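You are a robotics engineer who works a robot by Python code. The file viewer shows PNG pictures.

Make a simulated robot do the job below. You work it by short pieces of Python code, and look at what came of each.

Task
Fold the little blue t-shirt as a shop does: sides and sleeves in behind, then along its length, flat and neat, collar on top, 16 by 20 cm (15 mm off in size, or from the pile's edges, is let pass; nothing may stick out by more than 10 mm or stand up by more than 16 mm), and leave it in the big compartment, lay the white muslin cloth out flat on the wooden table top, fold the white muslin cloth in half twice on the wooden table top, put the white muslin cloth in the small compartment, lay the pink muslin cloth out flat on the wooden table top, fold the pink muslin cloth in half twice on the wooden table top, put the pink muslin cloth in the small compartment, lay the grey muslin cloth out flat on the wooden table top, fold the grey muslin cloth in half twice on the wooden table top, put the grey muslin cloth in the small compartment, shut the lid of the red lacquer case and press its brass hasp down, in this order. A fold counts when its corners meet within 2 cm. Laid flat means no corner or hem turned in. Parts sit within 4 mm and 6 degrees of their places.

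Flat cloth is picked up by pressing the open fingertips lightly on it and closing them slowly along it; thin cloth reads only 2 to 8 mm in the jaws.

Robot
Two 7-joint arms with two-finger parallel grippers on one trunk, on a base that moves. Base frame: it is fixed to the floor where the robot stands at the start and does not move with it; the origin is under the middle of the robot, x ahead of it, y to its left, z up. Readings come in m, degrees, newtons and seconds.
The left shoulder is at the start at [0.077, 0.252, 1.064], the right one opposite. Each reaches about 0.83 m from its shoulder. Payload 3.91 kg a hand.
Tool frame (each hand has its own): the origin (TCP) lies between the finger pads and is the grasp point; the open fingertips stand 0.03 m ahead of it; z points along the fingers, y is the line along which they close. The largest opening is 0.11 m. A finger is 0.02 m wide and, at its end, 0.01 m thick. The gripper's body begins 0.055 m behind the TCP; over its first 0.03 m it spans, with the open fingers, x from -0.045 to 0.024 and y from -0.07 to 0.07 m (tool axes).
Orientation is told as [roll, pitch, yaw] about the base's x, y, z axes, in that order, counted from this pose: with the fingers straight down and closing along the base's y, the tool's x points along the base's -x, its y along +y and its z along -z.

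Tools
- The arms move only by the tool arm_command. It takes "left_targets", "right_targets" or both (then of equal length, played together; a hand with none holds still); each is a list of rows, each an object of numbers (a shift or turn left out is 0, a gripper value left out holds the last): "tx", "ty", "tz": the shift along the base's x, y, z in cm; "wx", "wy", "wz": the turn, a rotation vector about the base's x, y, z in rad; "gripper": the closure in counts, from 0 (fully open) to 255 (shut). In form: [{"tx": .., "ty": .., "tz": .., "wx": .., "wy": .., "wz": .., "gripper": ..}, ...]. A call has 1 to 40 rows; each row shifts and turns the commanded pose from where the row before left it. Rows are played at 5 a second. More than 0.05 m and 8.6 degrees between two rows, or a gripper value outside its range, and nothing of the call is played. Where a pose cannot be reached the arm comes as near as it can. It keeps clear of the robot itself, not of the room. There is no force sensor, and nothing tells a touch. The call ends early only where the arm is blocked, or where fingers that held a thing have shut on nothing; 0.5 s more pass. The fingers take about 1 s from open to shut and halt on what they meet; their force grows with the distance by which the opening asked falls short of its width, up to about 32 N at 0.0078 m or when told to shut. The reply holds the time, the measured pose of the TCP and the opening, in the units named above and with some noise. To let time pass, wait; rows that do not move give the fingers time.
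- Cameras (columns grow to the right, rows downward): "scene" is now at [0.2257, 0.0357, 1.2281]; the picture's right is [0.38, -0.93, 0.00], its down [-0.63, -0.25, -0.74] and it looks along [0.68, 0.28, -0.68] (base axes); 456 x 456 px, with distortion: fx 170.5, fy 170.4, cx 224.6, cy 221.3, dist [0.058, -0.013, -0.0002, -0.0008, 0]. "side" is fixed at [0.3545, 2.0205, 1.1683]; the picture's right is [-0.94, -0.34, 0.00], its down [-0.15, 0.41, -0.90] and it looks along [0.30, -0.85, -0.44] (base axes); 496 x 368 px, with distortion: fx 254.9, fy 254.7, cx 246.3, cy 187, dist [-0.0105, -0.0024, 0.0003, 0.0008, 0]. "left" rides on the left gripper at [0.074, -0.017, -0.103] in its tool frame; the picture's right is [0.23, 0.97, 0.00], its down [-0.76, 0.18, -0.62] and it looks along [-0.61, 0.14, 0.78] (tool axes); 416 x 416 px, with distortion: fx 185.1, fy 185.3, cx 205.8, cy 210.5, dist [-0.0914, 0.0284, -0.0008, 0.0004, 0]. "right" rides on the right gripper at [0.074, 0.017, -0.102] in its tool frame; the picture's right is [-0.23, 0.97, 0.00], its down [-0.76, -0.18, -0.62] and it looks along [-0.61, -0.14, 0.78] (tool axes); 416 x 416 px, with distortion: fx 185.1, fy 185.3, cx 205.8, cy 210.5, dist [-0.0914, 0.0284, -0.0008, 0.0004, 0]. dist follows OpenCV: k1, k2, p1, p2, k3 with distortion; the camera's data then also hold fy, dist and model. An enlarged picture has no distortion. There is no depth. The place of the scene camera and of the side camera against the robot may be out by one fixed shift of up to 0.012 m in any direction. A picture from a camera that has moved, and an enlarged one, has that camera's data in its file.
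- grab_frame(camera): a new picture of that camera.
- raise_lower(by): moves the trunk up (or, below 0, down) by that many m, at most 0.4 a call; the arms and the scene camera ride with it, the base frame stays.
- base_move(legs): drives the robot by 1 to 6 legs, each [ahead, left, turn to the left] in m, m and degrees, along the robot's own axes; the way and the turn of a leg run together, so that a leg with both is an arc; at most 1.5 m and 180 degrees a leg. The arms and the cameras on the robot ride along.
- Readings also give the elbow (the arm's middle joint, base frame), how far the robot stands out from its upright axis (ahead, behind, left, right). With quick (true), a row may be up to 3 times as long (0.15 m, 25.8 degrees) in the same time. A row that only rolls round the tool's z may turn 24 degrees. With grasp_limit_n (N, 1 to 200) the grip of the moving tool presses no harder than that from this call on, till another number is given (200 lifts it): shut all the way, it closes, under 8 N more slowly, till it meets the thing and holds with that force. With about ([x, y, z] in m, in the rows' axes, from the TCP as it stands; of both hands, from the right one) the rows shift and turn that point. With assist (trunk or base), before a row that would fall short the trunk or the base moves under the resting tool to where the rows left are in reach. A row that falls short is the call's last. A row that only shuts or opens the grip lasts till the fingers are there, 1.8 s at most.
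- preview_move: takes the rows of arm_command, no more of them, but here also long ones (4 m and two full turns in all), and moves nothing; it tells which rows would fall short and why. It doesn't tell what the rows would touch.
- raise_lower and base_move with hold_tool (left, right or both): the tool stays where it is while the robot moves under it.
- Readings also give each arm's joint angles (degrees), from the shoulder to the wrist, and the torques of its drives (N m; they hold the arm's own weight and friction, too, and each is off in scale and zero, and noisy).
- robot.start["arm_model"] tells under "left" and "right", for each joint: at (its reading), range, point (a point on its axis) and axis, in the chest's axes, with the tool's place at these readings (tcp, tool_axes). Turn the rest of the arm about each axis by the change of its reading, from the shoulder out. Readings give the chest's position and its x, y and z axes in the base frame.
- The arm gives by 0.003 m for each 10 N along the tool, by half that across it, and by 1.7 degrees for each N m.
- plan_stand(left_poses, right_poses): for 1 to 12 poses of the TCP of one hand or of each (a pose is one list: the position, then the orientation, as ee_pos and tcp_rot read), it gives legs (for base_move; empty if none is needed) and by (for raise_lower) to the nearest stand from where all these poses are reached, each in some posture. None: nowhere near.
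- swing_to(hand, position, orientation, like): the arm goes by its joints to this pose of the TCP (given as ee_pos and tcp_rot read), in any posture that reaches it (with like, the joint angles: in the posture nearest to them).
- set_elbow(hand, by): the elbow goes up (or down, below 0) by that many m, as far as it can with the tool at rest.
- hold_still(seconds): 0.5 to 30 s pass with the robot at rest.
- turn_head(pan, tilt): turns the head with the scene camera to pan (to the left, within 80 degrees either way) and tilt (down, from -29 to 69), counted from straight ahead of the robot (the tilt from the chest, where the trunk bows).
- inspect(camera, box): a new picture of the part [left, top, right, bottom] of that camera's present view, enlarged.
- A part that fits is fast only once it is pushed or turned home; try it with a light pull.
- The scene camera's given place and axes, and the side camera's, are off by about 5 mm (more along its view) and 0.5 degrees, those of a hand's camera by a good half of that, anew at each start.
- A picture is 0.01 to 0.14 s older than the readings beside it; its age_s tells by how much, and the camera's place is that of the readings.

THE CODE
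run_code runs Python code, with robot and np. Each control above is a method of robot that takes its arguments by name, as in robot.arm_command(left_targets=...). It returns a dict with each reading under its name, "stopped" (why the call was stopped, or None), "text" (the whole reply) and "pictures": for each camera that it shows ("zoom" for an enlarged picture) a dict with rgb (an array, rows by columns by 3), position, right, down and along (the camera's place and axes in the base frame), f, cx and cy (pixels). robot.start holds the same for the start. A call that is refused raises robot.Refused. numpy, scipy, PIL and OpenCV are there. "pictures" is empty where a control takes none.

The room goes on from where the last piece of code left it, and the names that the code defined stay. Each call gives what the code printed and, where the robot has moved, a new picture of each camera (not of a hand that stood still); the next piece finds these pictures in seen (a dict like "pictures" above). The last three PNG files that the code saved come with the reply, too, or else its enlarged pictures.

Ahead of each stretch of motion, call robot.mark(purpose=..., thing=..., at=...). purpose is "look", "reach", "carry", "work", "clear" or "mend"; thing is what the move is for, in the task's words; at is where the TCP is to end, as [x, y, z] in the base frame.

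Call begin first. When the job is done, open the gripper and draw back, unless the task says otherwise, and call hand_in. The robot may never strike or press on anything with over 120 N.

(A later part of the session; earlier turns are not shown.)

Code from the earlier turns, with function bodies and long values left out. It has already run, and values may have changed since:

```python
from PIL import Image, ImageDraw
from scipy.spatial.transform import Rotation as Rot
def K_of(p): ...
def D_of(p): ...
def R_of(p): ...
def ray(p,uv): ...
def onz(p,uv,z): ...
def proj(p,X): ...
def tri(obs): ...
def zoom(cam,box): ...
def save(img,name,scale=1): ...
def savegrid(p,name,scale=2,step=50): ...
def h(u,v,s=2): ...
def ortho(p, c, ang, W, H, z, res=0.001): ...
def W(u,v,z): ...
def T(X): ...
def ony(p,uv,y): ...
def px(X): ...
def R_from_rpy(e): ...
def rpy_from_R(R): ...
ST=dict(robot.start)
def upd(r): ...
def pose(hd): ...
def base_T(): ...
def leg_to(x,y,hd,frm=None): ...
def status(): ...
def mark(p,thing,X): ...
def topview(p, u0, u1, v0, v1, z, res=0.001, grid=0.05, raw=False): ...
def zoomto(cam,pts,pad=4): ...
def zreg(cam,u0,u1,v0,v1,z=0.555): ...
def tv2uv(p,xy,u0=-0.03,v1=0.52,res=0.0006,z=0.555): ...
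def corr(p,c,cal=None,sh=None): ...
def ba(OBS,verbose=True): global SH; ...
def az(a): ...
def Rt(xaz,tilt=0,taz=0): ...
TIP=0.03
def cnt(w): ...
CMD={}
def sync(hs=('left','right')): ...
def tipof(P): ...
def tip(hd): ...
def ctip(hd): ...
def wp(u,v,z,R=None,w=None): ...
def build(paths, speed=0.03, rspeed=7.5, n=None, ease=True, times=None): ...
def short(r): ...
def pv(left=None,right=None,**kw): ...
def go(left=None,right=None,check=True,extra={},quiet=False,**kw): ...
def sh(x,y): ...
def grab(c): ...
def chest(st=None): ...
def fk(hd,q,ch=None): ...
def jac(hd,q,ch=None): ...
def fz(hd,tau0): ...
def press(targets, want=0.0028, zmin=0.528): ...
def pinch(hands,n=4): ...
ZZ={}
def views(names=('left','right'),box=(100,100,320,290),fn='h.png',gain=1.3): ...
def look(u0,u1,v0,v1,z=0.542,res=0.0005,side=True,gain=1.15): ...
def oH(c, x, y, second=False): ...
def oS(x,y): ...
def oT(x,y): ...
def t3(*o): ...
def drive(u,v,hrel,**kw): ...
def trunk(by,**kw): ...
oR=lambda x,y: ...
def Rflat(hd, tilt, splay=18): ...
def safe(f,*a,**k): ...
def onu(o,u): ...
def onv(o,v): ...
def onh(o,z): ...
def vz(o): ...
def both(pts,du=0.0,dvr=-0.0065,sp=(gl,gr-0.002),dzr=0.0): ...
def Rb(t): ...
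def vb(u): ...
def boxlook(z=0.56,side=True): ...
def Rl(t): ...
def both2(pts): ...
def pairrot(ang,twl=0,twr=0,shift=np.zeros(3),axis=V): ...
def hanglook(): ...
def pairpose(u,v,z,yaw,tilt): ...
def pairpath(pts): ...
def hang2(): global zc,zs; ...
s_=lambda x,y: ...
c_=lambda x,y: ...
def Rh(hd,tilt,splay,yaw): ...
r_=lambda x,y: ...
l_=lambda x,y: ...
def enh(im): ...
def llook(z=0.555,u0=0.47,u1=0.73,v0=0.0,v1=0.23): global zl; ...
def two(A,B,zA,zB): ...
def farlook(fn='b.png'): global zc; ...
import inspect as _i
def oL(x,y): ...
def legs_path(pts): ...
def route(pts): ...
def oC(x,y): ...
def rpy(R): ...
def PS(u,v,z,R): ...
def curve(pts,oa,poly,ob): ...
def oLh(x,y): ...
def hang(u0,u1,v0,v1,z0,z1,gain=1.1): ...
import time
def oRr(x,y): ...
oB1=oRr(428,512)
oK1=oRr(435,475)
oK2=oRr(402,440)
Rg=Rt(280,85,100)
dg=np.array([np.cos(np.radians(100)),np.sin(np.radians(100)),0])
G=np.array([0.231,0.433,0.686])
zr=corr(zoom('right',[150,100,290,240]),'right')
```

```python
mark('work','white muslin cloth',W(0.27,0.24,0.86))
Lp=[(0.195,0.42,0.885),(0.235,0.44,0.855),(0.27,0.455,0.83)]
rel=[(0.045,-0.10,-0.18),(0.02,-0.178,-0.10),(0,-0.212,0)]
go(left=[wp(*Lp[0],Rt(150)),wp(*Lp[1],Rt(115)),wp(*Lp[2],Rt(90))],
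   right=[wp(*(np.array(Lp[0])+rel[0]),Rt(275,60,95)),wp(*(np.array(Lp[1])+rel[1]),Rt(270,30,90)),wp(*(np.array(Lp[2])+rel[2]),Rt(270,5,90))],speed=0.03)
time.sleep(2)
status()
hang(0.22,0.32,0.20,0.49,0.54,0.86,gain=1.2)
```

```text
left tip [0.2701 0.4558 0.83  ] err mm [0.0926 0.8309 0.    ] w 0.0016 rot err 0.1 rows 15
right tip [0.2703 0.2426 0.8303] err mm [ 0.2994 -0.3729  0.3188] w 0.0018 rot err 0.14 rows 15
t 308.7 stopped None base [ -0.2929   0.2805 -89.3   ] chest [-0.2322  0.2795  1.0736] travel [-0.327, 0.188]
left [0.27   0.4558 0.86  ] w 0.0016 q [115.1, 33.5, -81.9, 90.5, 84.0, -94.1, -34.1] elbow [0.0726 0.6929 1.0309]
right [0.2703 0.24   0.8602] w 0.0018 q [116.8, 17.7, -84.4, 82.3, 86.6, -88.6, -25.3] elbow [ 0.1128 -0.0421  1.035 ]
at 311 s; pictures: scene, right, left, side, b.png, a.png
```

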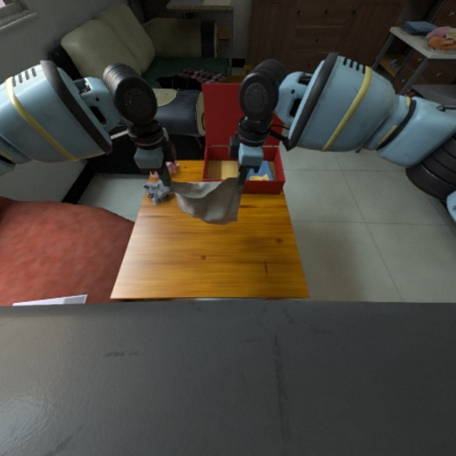

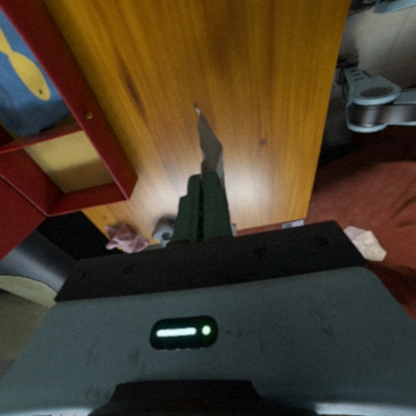

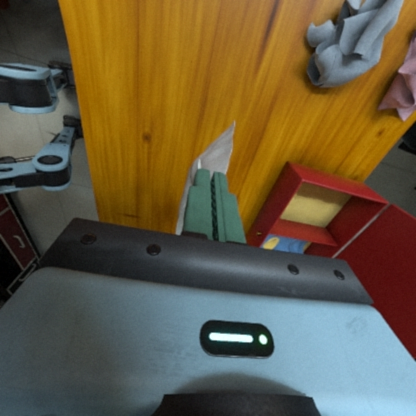

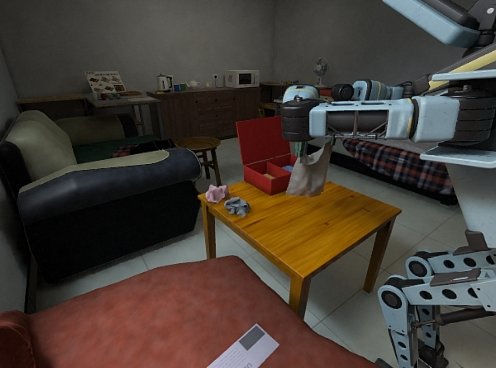

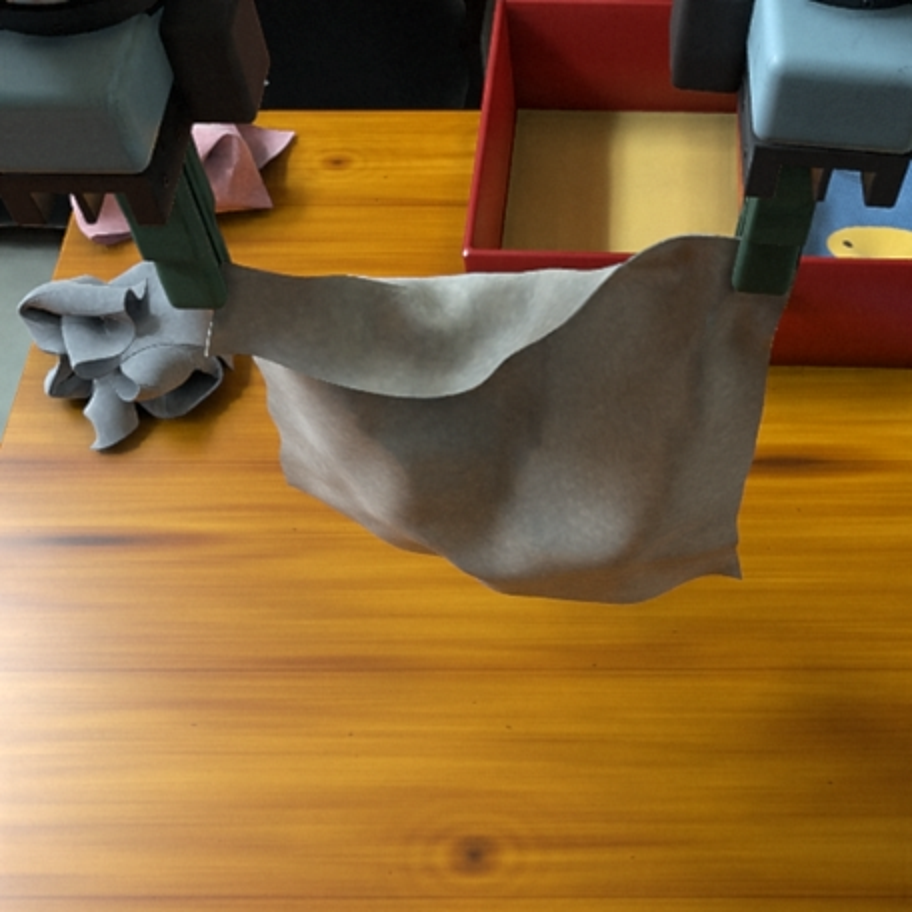

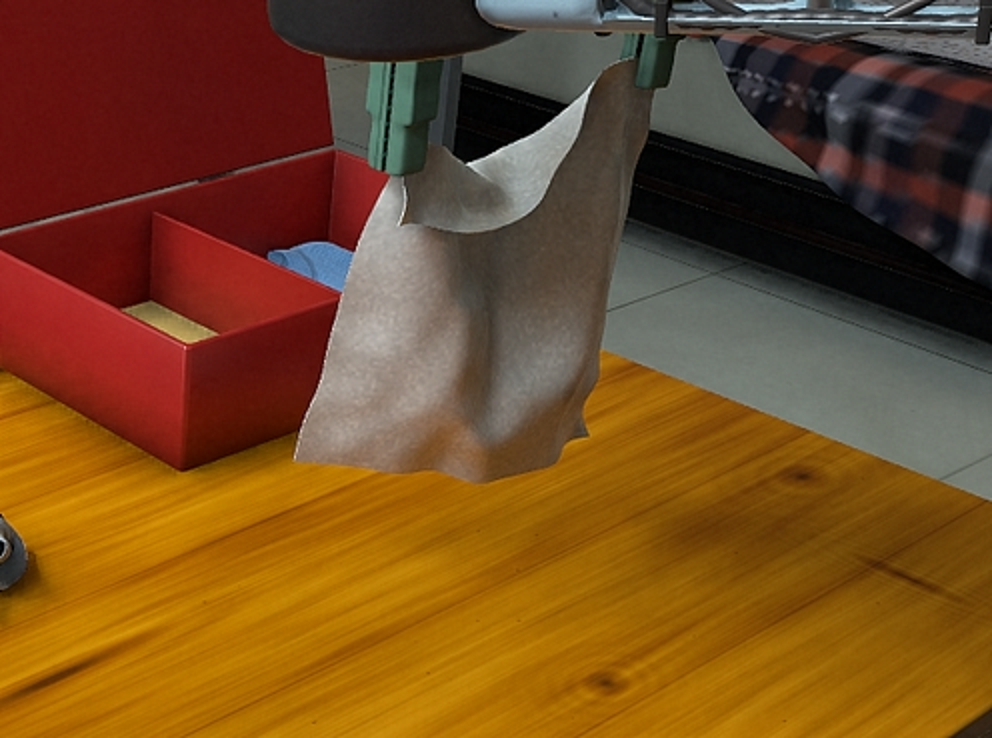

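```python
print('BL',t3(oC(288,480),oS(295,461)),'BR',t3(oC(742,578),oS(588,436)))
print('A',t3(oC(206,356),oS(401,223)))
hem=[(401,223),(440,231),(480,233),(515,222),(540,198),(560,160),(580,130),(595,85),(615,63),(634,58)]
curve([(260,357),(330,383),(400,397),(470,390),(520,350),(580,305),(630,258),(690,236)],oC,hem,oS)
bot=[(295,461),(350,465),(420,472),(480,483),(555,463),(570,437),(588,436)]
curve([(350,518),(430,553),(500,593),(630,603),(700,577)],oC,bot,oS)
print('ridge',t3(oC(400,280),oS(480,175)))
```

```text
BL (array([0.3101, 0.4701, 0.6409]), array([0., 0.])) BR (array([0.2778, 0.2352, 0.5983]), array([0.2, 0.2]))
A (array([0.2573, 0.4586, 0.7991]), array([1.3, 1.3]))
(260, 357) [591.  97.] [0.1888 0.4075 0.8755] [0. 0.]
(330, 383) [566. 151.] [0.2081 0.3951 0.8398] [0. 0.]
(400, 397) [511. 223.] [0.2459 0.3832 0.7862] [0. 0.]
(470, 390) [516. 221.] [0.26   0.3582 0.7762] [1.7 1.7]
(520, 350) [481. 233.] [0.2974 0.341  0.7556] [0.1 0.1]
(580, 305) [581. 128.] [0.2607 0.3112 0.8227] [0. 0.]
(630, 258) [416. 226.] [0.3856 0.2943 0.7226] [0.1 0.1]
(690, 236) [597.  83.] [0.2831 0.2698 0.8361] [0. 0.]
(350, 518) [358. 466.] [0.2911 0.4371 0.635 ] [0.4 0.4]
(430, 553) [424. 473.] [0.2761 0.3962 0.6242] [0.3 0.3]
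(500, 593) [482. 482.] [0.2603 0.3608 0.6124] [0.3 0.3]
(630, 603) [579. 437.] [0.2444 0.2938 0.6292] [0. 0.]
(700, 577) [546. 465.] [0.2909 0.2565 0.5783] [0. 0.]
ridge (array([0.2771, 0.3809, 0.8101]), array([6.2, 6.2]))
at 311 s; pictures: none, as the robot has not moved
```

```python
mark('work','white muslin cloth',W(0.10,0.22,0.58))
vl,vr=0.432,0.214
Lw=[wp(0.345,vl+0.005,0.785,Rt(90,12,0)),wp(0.345,vl,0.735,Rt(90,12,0)),wp(0.26,vl,0.662,Rt(90,8,0)),wp(0.175,vl,0.600,Rt(90,8,180)),wp(0.122,vl,0.575,Rt(90,22,180))]
Rw=[wp(0.345,vr+0.005,0.81,Rt(270,12,0)),wp(0.34,vr,0.765,Rt(270,15,0)),wp(0.25,vr,0.68,Rt(270,22,0)),wp(0.16,vr,0.60,Rt(270,30,0)),wp(0.105,vr,0.558,Rt(270,35,0))]
go(left=Lw,right=Rw,speed=0.022)
hang(0.05,0.38,0.17,0.47,0.535,0.60,gain=1.1)
```

```text
left tip [0.1217 0.4323 0.575 ] err mm [-0.2517  0.3416 -0.0349] w 0.0016 rot err 0.25 rows 23
right tip [0.1049 0.2136 0.5578] err mm [-0.148  -0.3817 -0.2445] w 0.0018 rot err 0.14 rows 23
at 316 s; pictures: scene, right, left, side, b.png, a.png
```

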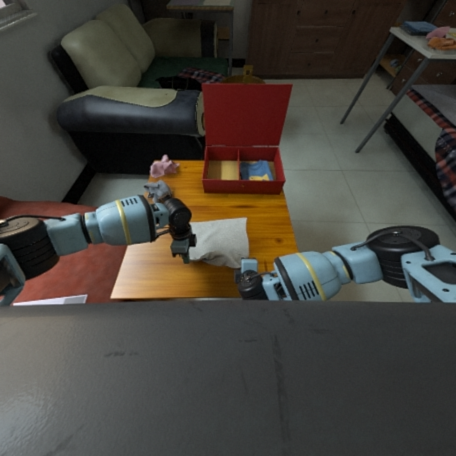

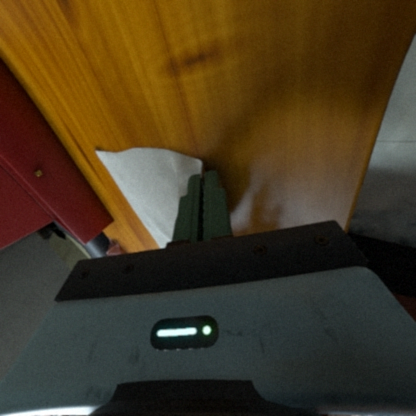

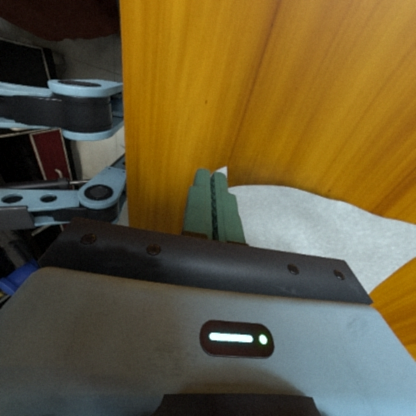

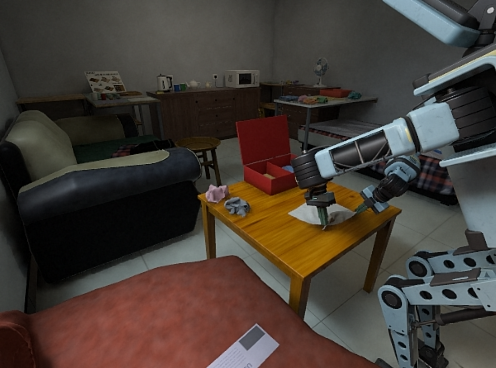

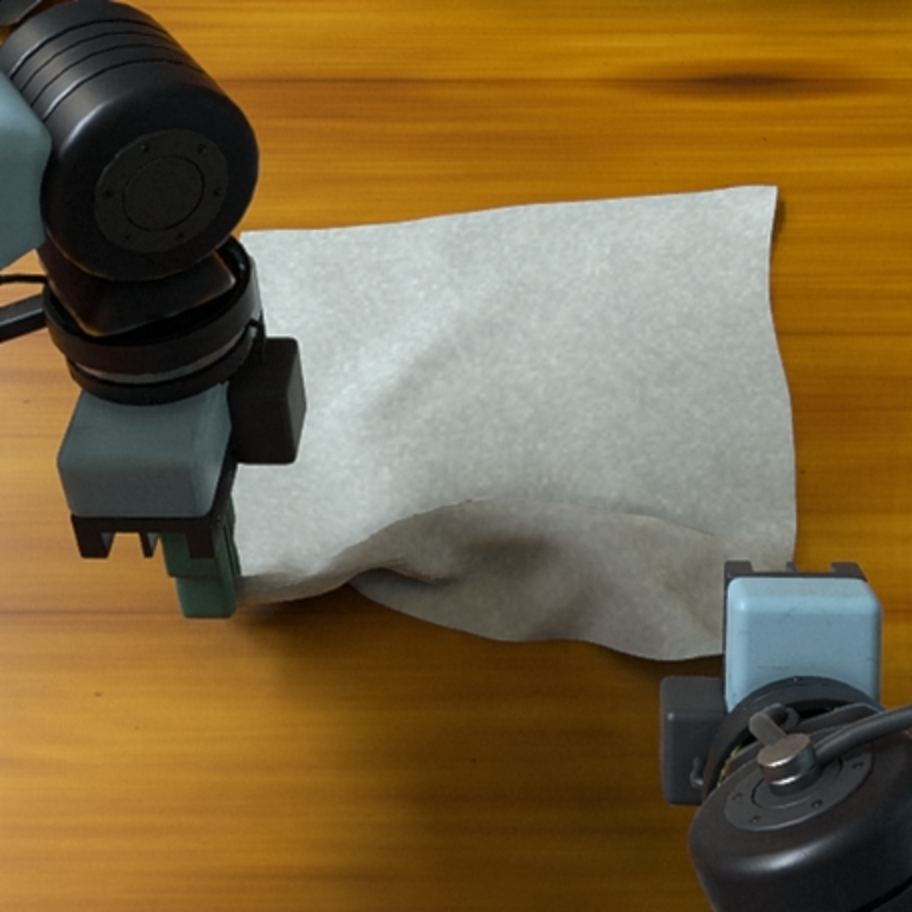

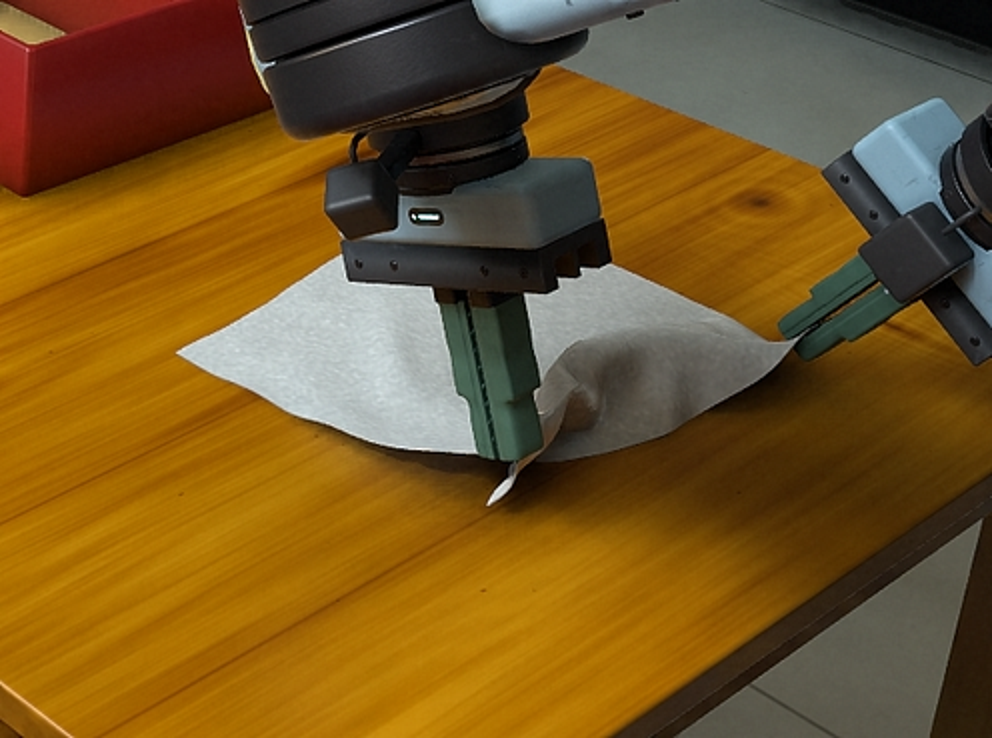

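```python
zl=corr(zoom('left',[170,130,290,250]),'left'); ZZ['left']=zl; save(np.clip(zl['rgb']*1.1,0,255),'h.png',2)
print('A',t3((zl,proj(zl,onz(corr(seen['left'],'left'),np.array([226.5,166]),0.55))),oS(488,505)))
print('ridge',t3(oC(470,500),oS(575,342)))
for p in[(350,585),(420,620),(500,640),(580,640),(660,660)]: print(onh(oC(*p),0.537).round(3))
print('far corners',onh(oC(242,232),0.536),onh(oC(778,186),0.54))
```

```text
A (array([0.124 , 0.4376, 0.5436]), array([0.5, 0.5]))
ridge (array([0.1603, 0.3296, 0.5726]), array([0.1, 0.1]))
[0.137 0.381 0.537]
[0.122 0.351 0.537]
[0.113 0.317 0.537]
[0.114 0.285 0.537]
[0.106 0.252 0.537]
far corners [0.3099 0.446  0.536 ] [0.3343 0.1897 0.54  ]
at 316 s; pictures: h.png
```

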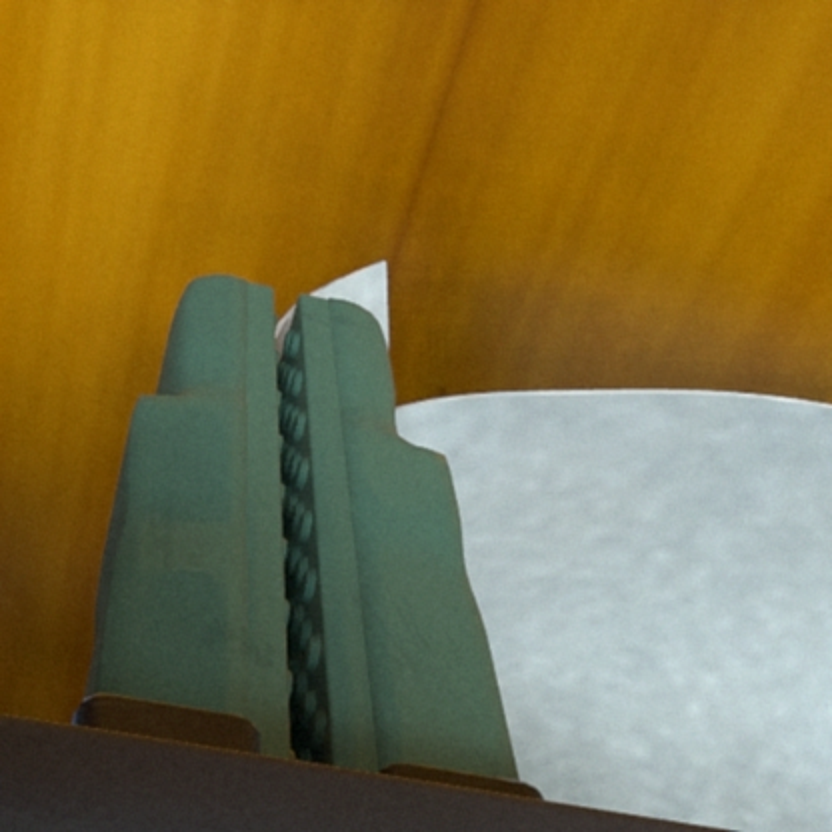

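```python
mark('work','white muslin cloth',W(0.13,0.428,0.568))
go(left=[wp(0.130,0.430,0.566,Rt(90,15,180)),wp(0.150,0.428,0.550,Rt(90,5,180)),wp(0.160,0.427,0.542,Rt(90))],
   right=[wp(0.104,0.213,0.555),wp(0.103,0.212,0.551),wp(0.102,0.212,0.548)],speed=0.012)
go(left=[wp(0.160,0.427,0.5385)],n=1)
views(('left',),box=(140,110,300,270),gain=1.1)
hang(0.05,0.38,0.17,0.47,0.535,0.60,gain=1.1)
```

```text
left tip [0.1596 0.4275 0.5426] err mm [-0.3518  0.503   0.6   ] w 0.0016 rot err 0.1 rows 6
right tip [0.1021 0.2114 0.5473] err mm [ 0.08   -0.6091 -0.6745] w 0.0021 rot err 0.1 rows 6
left tip [0.1599 0.4269 0.5414] err mm [-0.1118 -0.1083  2.9   ] w 0.0016 rot err 0.1 rows 1
at 318 s; pictures: scene, right, left, side, h.png, b.png, a.png
```

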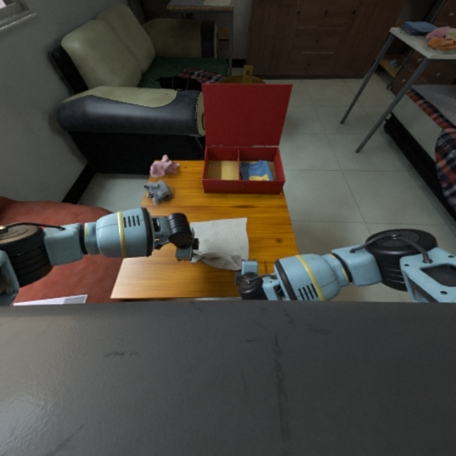

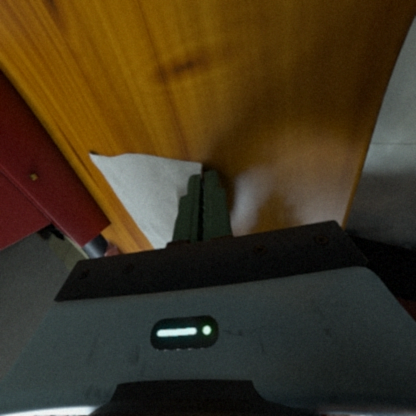

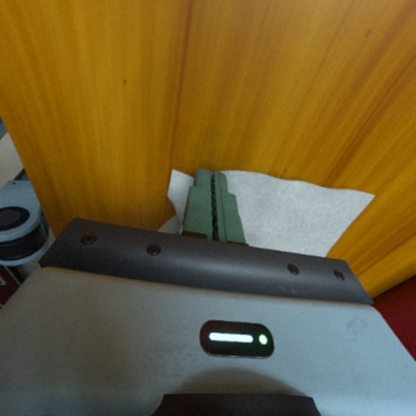

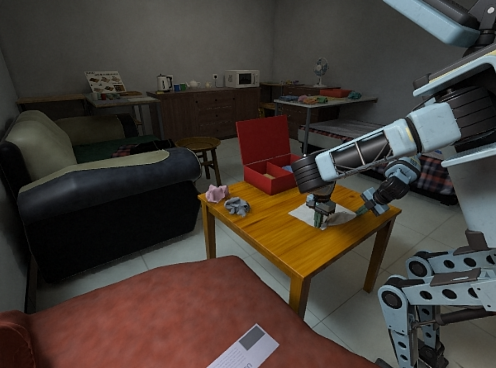

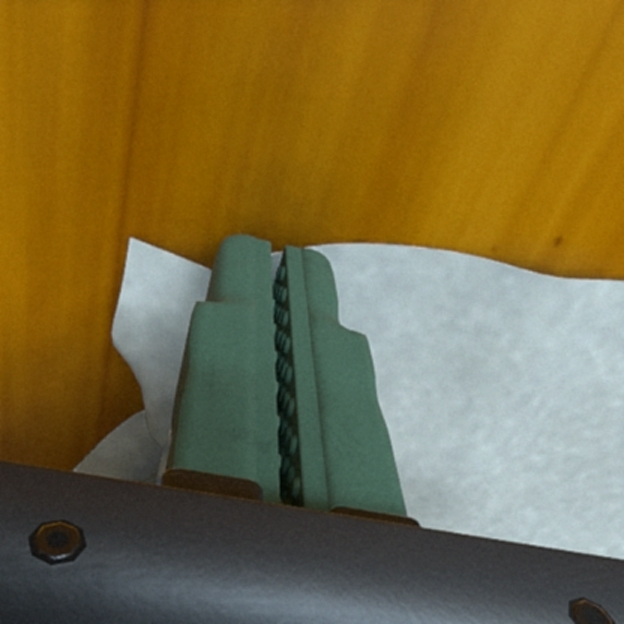

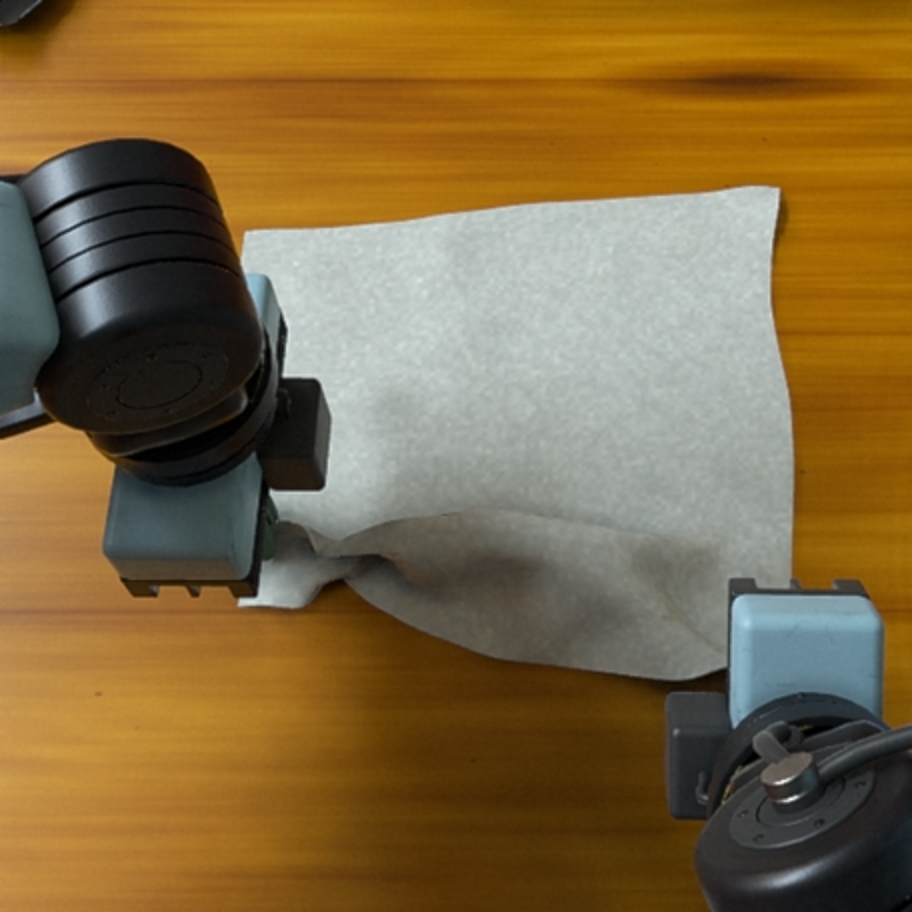

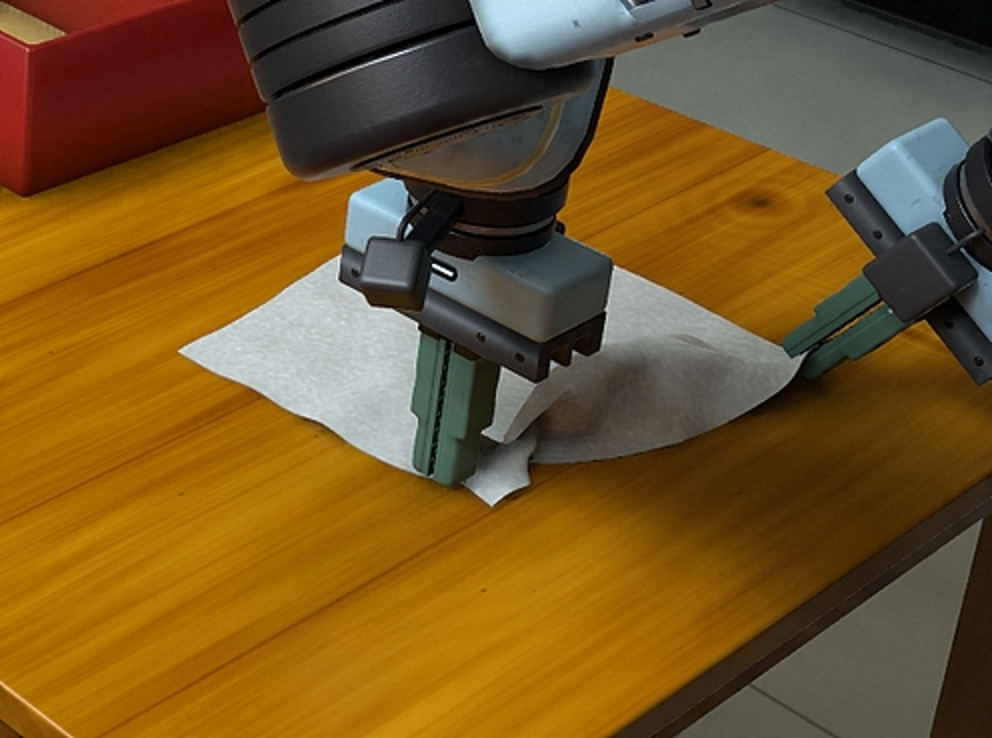

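```python
Rp=Rt(90,20,0)
mark('work','white muslin cloth',W(0.085,0.41,0.574))
go(left=[wp(0.160,0.427,0.552,Rt(90,8,0),0.018),wp(0.159,0.426,0.556,Rp,0.03),wp(0.159,0.426,0.5455)],times=[2,1.5,1.5],ease=False)
views(('left',),box=(140,110,300,270),gain=1.1)
```

```text
left tip [0.1588 0.4264 0.5487] err mm [-0.2474  0.4365  3.2454] w 0.0294 rot err 0.28 rows 5
at 320 s; pictures: scene, left, side, h.png
```

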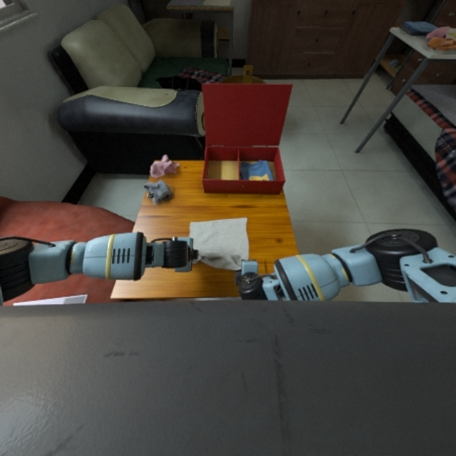

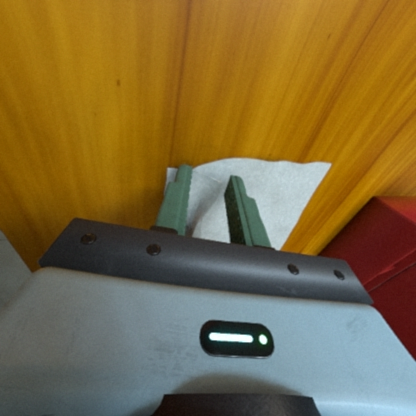

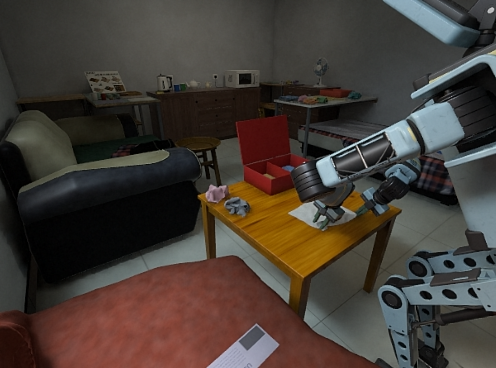

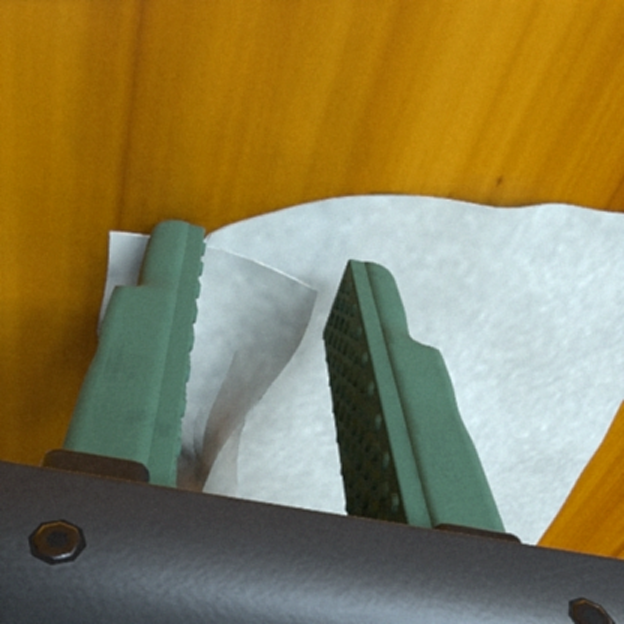

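```python
go(left=[wp(0.092,0.413,0.5472)],right=[wp(0.102,0.184,0.548)],speed=0.013)
views(('left',),box=(140,110,300,270),gain=1.1)
hang(0.03,0.38,0.15,0.47,0.535,0.58,gain=1.1)
```

```text
left tip [0.0916 0.413  0.5482] err mm [-0.3575  0.0429  1.0454] w 0.0294 rot err 0.3 rows 7
right tip [0.1021 0.1838 0.548 ] err mm [ 0.0749 -0.1517  0.0255] w 0.0018 rot err 0.14 rows 7
at 321 s; pictures: scene, right, left, side, h.png, b.png, a.png
```

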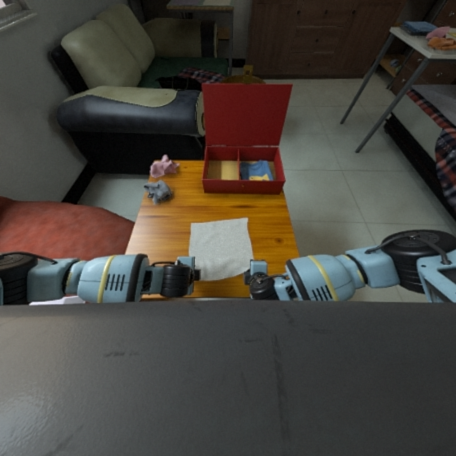

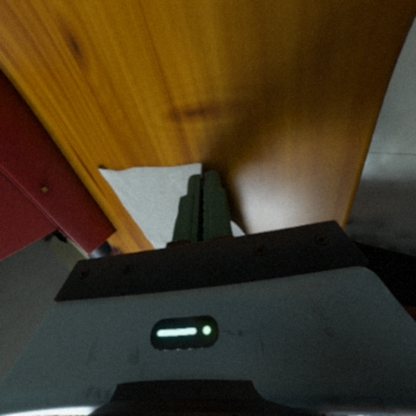

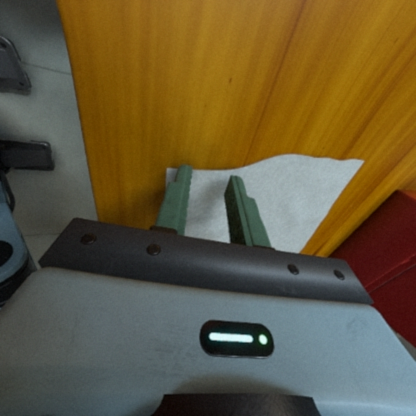

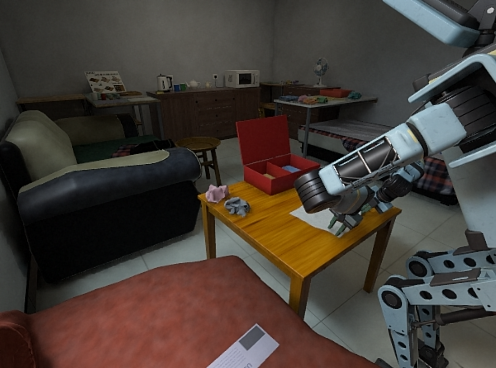

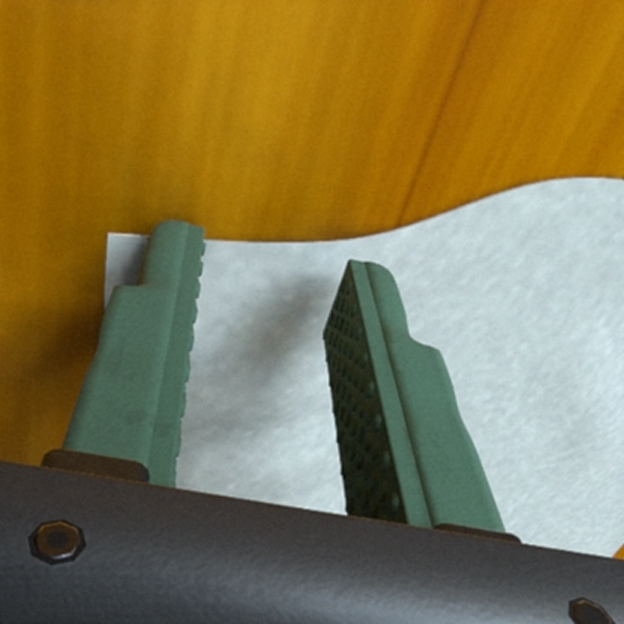

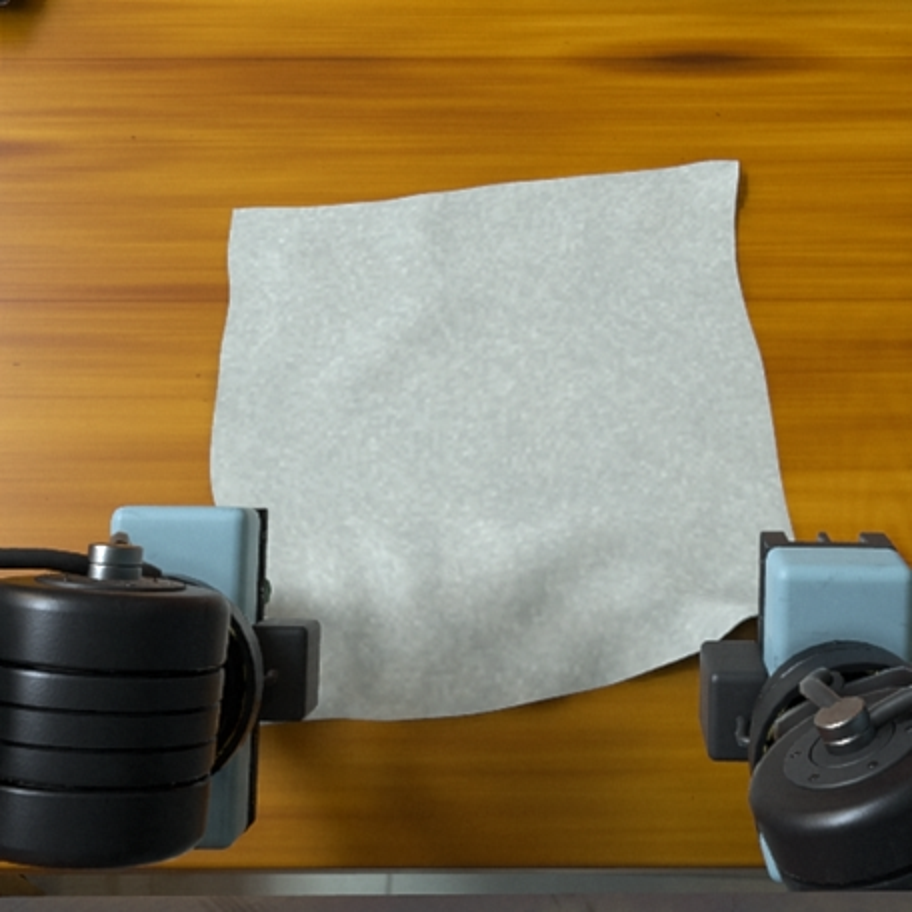

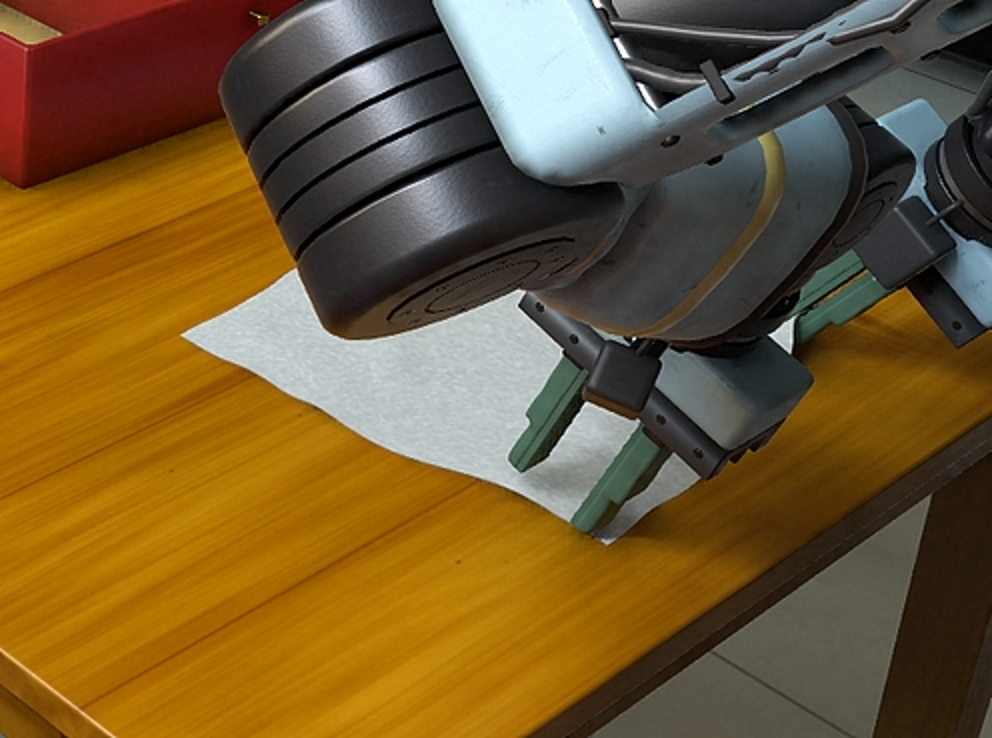

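```python
mark('clear','white muslin cloth',W(0.20,0.17,0.64))
go(left=[wp(0.092,0.413,0.553),wp(0.093,0.418,0.565),wp(0.11,0.43,0.59,Rt(92,12,0)),wp(0.182,0.44,0.61,Rt(96),0.034)],
   right=[wp(0.106,0.184,0.5535,None,0.02),wp(0.075,0.183,0.555),wp(0.085,0.175,0.595,Rt(272,22,0)),wp(0.205,0.17,0.61,Rt(276),0.034)],times=[1.5,2,2,4])
look(0.02,0.38,0.13,0.49,0.536,0.0004,gain=1.05)
```

```text
left tip [0.1822 0.4405 0.6103] err mm [0.1757 0.5394 0.3   ] w 0.0325 rot err 0.2 rows 11
right tip [0.205  0.1702 0.6095] err mm [-0.0103  0.194  -0.5   ] w 0.0351 rot err 0.14 rows 11
at 324 s; pictures: scene, right, left, side, b.png, a.png
```

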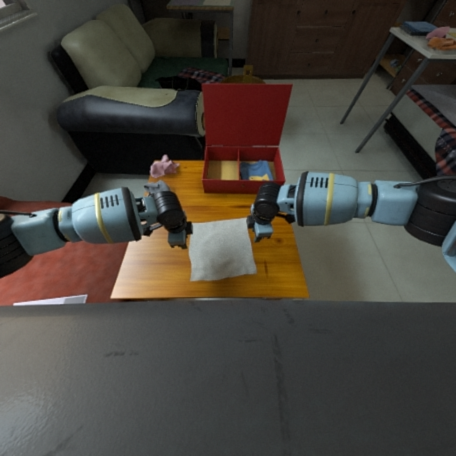

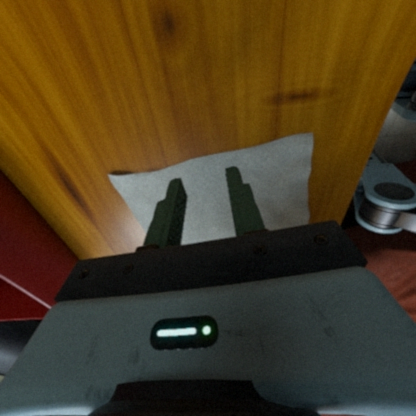

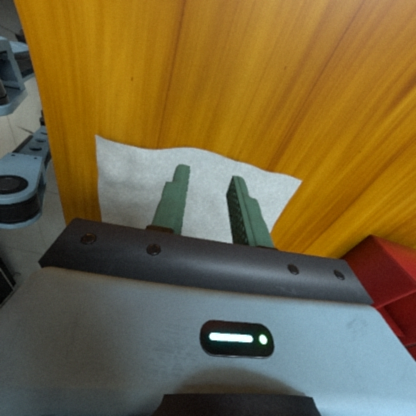

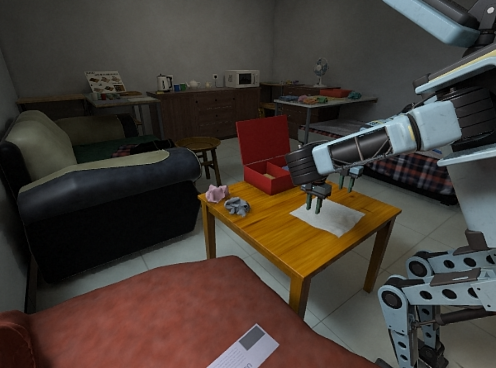

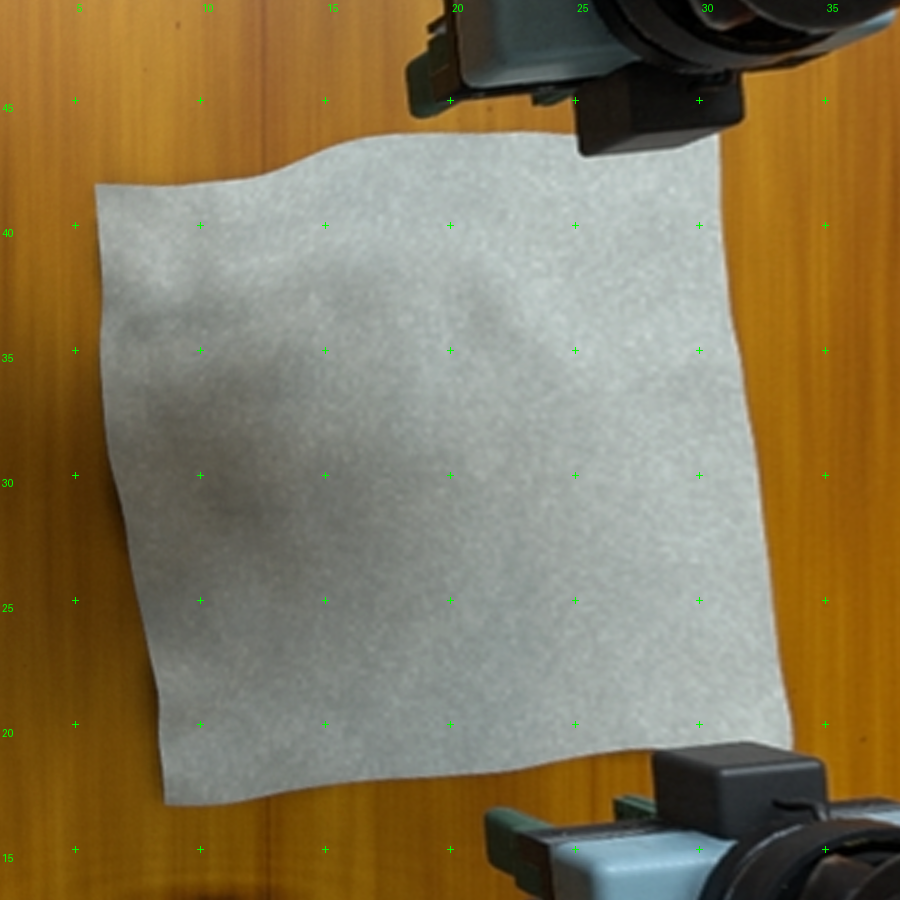

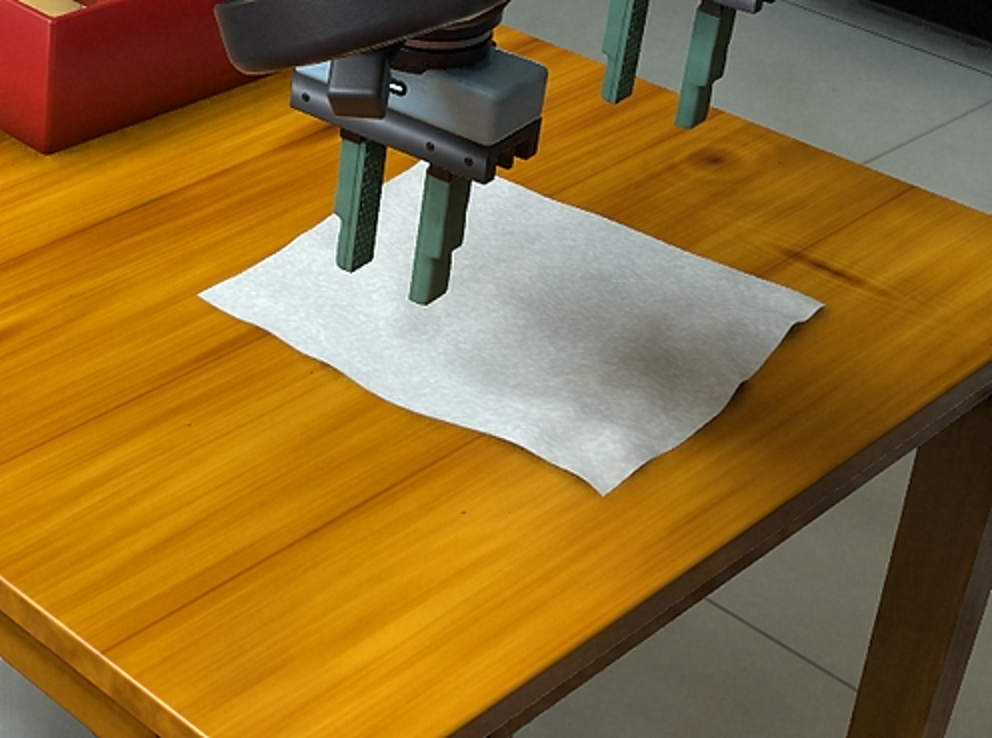

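```python
def fingerpts(hd):
    p,R=pose(hd); w=ST[hd+'_width']
    return np.array([p+R@np.array([x,s*(w/2+t),0.03]) for s in(-1,1) for x,t in((0.01,0),(0.01,0.01),(-0.01,0))])
ims=[]
for hd in('left','right'):
    z=corr(zoom(hd,[85,100,335,230]),hd); ZZ[hd]=z
    im=Image.fromarray(np.clip(z['rgb']*1.1,0,255).astype(np.uint8)).resize((z['rgb'].shape[1]*3,z['rgb'].shape[0]*3),Image.BICUBIC); d=ImageDraw.Draw(im)
    for x,y in proj(z,fingerpts(hd)): d.ellipse([x*3+1-2,y*3+1-2,x*3+1+2,y*3+1+2],fill=(255,0,0))
    ims.append(np.array(im))
save(np.vstack(ims),'h.png'); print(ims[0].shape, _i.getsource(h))
```

```text
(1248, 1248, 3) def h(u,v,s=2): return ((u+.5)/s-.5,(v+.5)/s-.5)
at 324 s; pictures: none, as the robot has not moved
```

```python
save(ims[0][380:800],'h.png'); save(ims[1][380:800],'a.png')
```

```text
at 324 s; pictures: h.png, a.png
```

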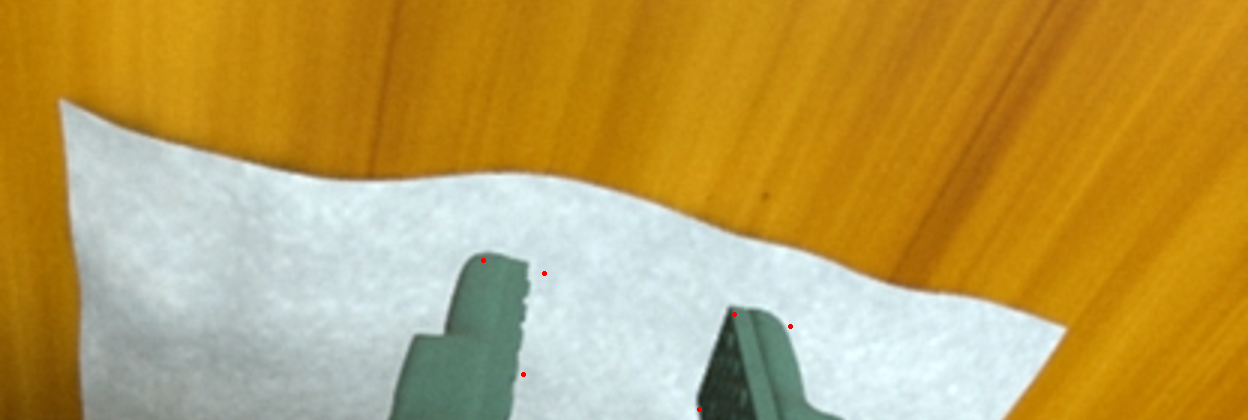

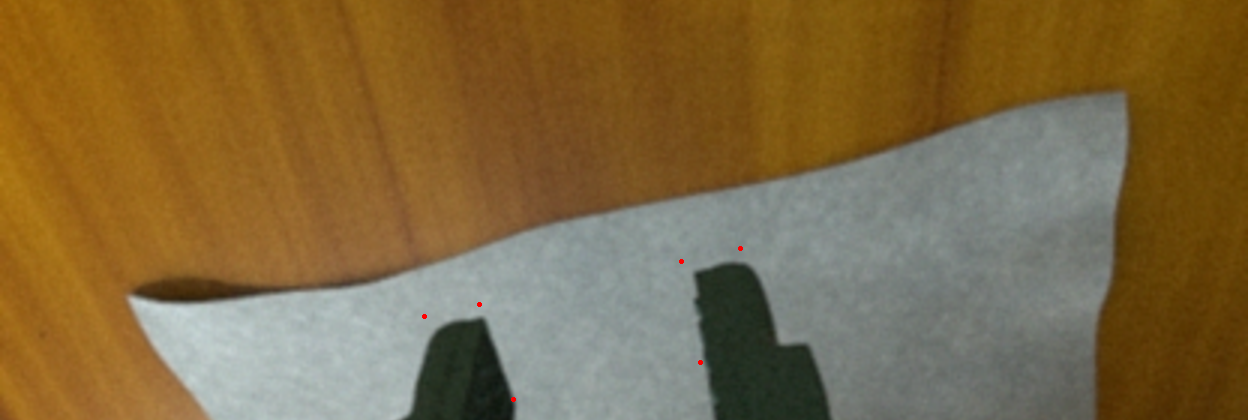

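```python
def o3(hd,x,y): return (ZZ[hd],h(x,y+380,3))
NL=onh(o3('left',60,99),0.537); FL=onh(o3('left',1067,328),0.536); ML=onh(o3('left',610,187),0.537)
FR=onh(o3('right',128,295),0.541); NR=onh(o3('right',1126,92),0.538); MR=onh(o3('right',640,205),0.536)
print(NL,FL,(NL+FL)/2,ML,np.linalg.norm(NL-FL)); print(NR,FR,(NR+FR)/2,MR,np.linalg.norm(NR-FR))
```

```text
[0.0563 0.4187 0.537 ] [0.3076 0.4437 0.536 ] [0.182  0.4312 0.5365] [0.1796 0.4402 0.537 ] 0.25252881728216936
[0.0836 0.1639 0.538 ] [0.3279 0.1822 0.541 ] [0.2058 0.173  0.5395] [0.1948 0.177  0.536 ] 0.2450524172197125
at 324 s; pictures: none, as the robot has not moved
```

```python
def ask(nm,L=None,Rr=None):
    kw={}
    if L: kw['left_poses']=L
    if Rr: kw['right_poses']=Rr
    r=robot.plan_stand(**kw); print(nm,r['text'].replace('\n',' ')[:200])
ask('box end L',L=[PS(0.57,0.305,0.59,Rt(90,30,0))])
ask('box start L',L=[PS(0.67,0.305,0.68,Rt(90,60,0))])
ask('box end R',Rr=[PS(0.57,0.305,0.59,Rt(270,30,0))])
ask('grey',L=[PS(0.42,0.62,0.55,Rt(90,15,0))])
ask('pink',L=[PS(0.60,0.58,0.55,Rt(90,40,0))])
def prev_pose(hd,u,v,z,R):
    p0,r0=CMD[hd]; p=W(u,v,z)-TIP*R[:,2]; d=(p-p0)*100; w=Rot.from_matrix(R@r0.T).as_rotvec()
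    return robot.preview_move(**{hd+'_targets':[dict(tx=d[0],ty=d[1],tz=d[2],wx=w[0],wy=w[1],wz=w[2])]})['text']
print(prev_pose('left',0.57,0.305,0.59,Rt(90,30,0)))
print(prev_pose('left',0.67,0.305,0.68,Rt(90,60,0)))
print(prev_pose('left',0.42,0.62,0.55,Rt(90,15,0)))
print(prev_pose('left',0.60,0.58,0.55,Rt(90,40,0)))
_,_,pts,_=fk('left',ST['left_joint angles']); print(T(pts).round(3), T(pose('left')[0]))
```

```text
box end L legs: [[0.075, 0.0, 0.0], [0.0, 0.0, -15.0]] by: -0.3
box start L legs: [[0.075, 0.0, 0.0], [0.0, 0.0, -15.0]] by: -0.3
box end R legs: [[0.075, 0.0, 0.0], [0.0, 0.0, 15.0]] by: -0.3
grey legs: [] by: -0.3
pink legs: [[0.075, 0.0, 0.0], [0.0, 0.0, -15.0]] by: -0.3
left hand would fall short: row 1 (row 1: the arm is stretched; short by 0.162 m and 12.0 degrees; no clear posture reaches the last pose from here; it does with the base 0.1 m ahead and 0.0 to the left and the trunk moved by -0.3; with assist the robot looks for a place from which the rows are in reach)
left hand would fall short: row 1 (row 1: the arm is stretched; short by 0.186 m and 23.0 degrees; no clear posture reaches the last pose from here; it does with the base 0.1 m ahead and 0.0 to the left and the trunk moved by -0.3; with assist the robot looks for a place from which the rows are in reach)
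left hand would fall short: row 1 (row 1: the arm is stretched; short by 0.024 m and 1.0 degrees; the last pose is in reach with the trunk moved by -0.15 m; with assist the robot looks for a place from which the rows are in reach)
left hand would fall short: row 1 (row 1: the arm is stretched; short by 0.157 m and 14.0 degrees; the last pose is in reach with the trunk moved by -0.25 m; with assist the robot looks for a place from which the rows are in reach)
[[-0.217  0.462  1.064]
 [-0.218  0.532  1.064]
 [-0.147  0.589  1.023]
 [ 0.034  0.696  0.919]
 [ 0.097  0.624  0.882]
 [ 0.182  0.44   0.83 ]
 [ 0.182  0.44   0.775]] [0.1822 0.4405 0.6403]
at 324 s; pictures: scene, side
```

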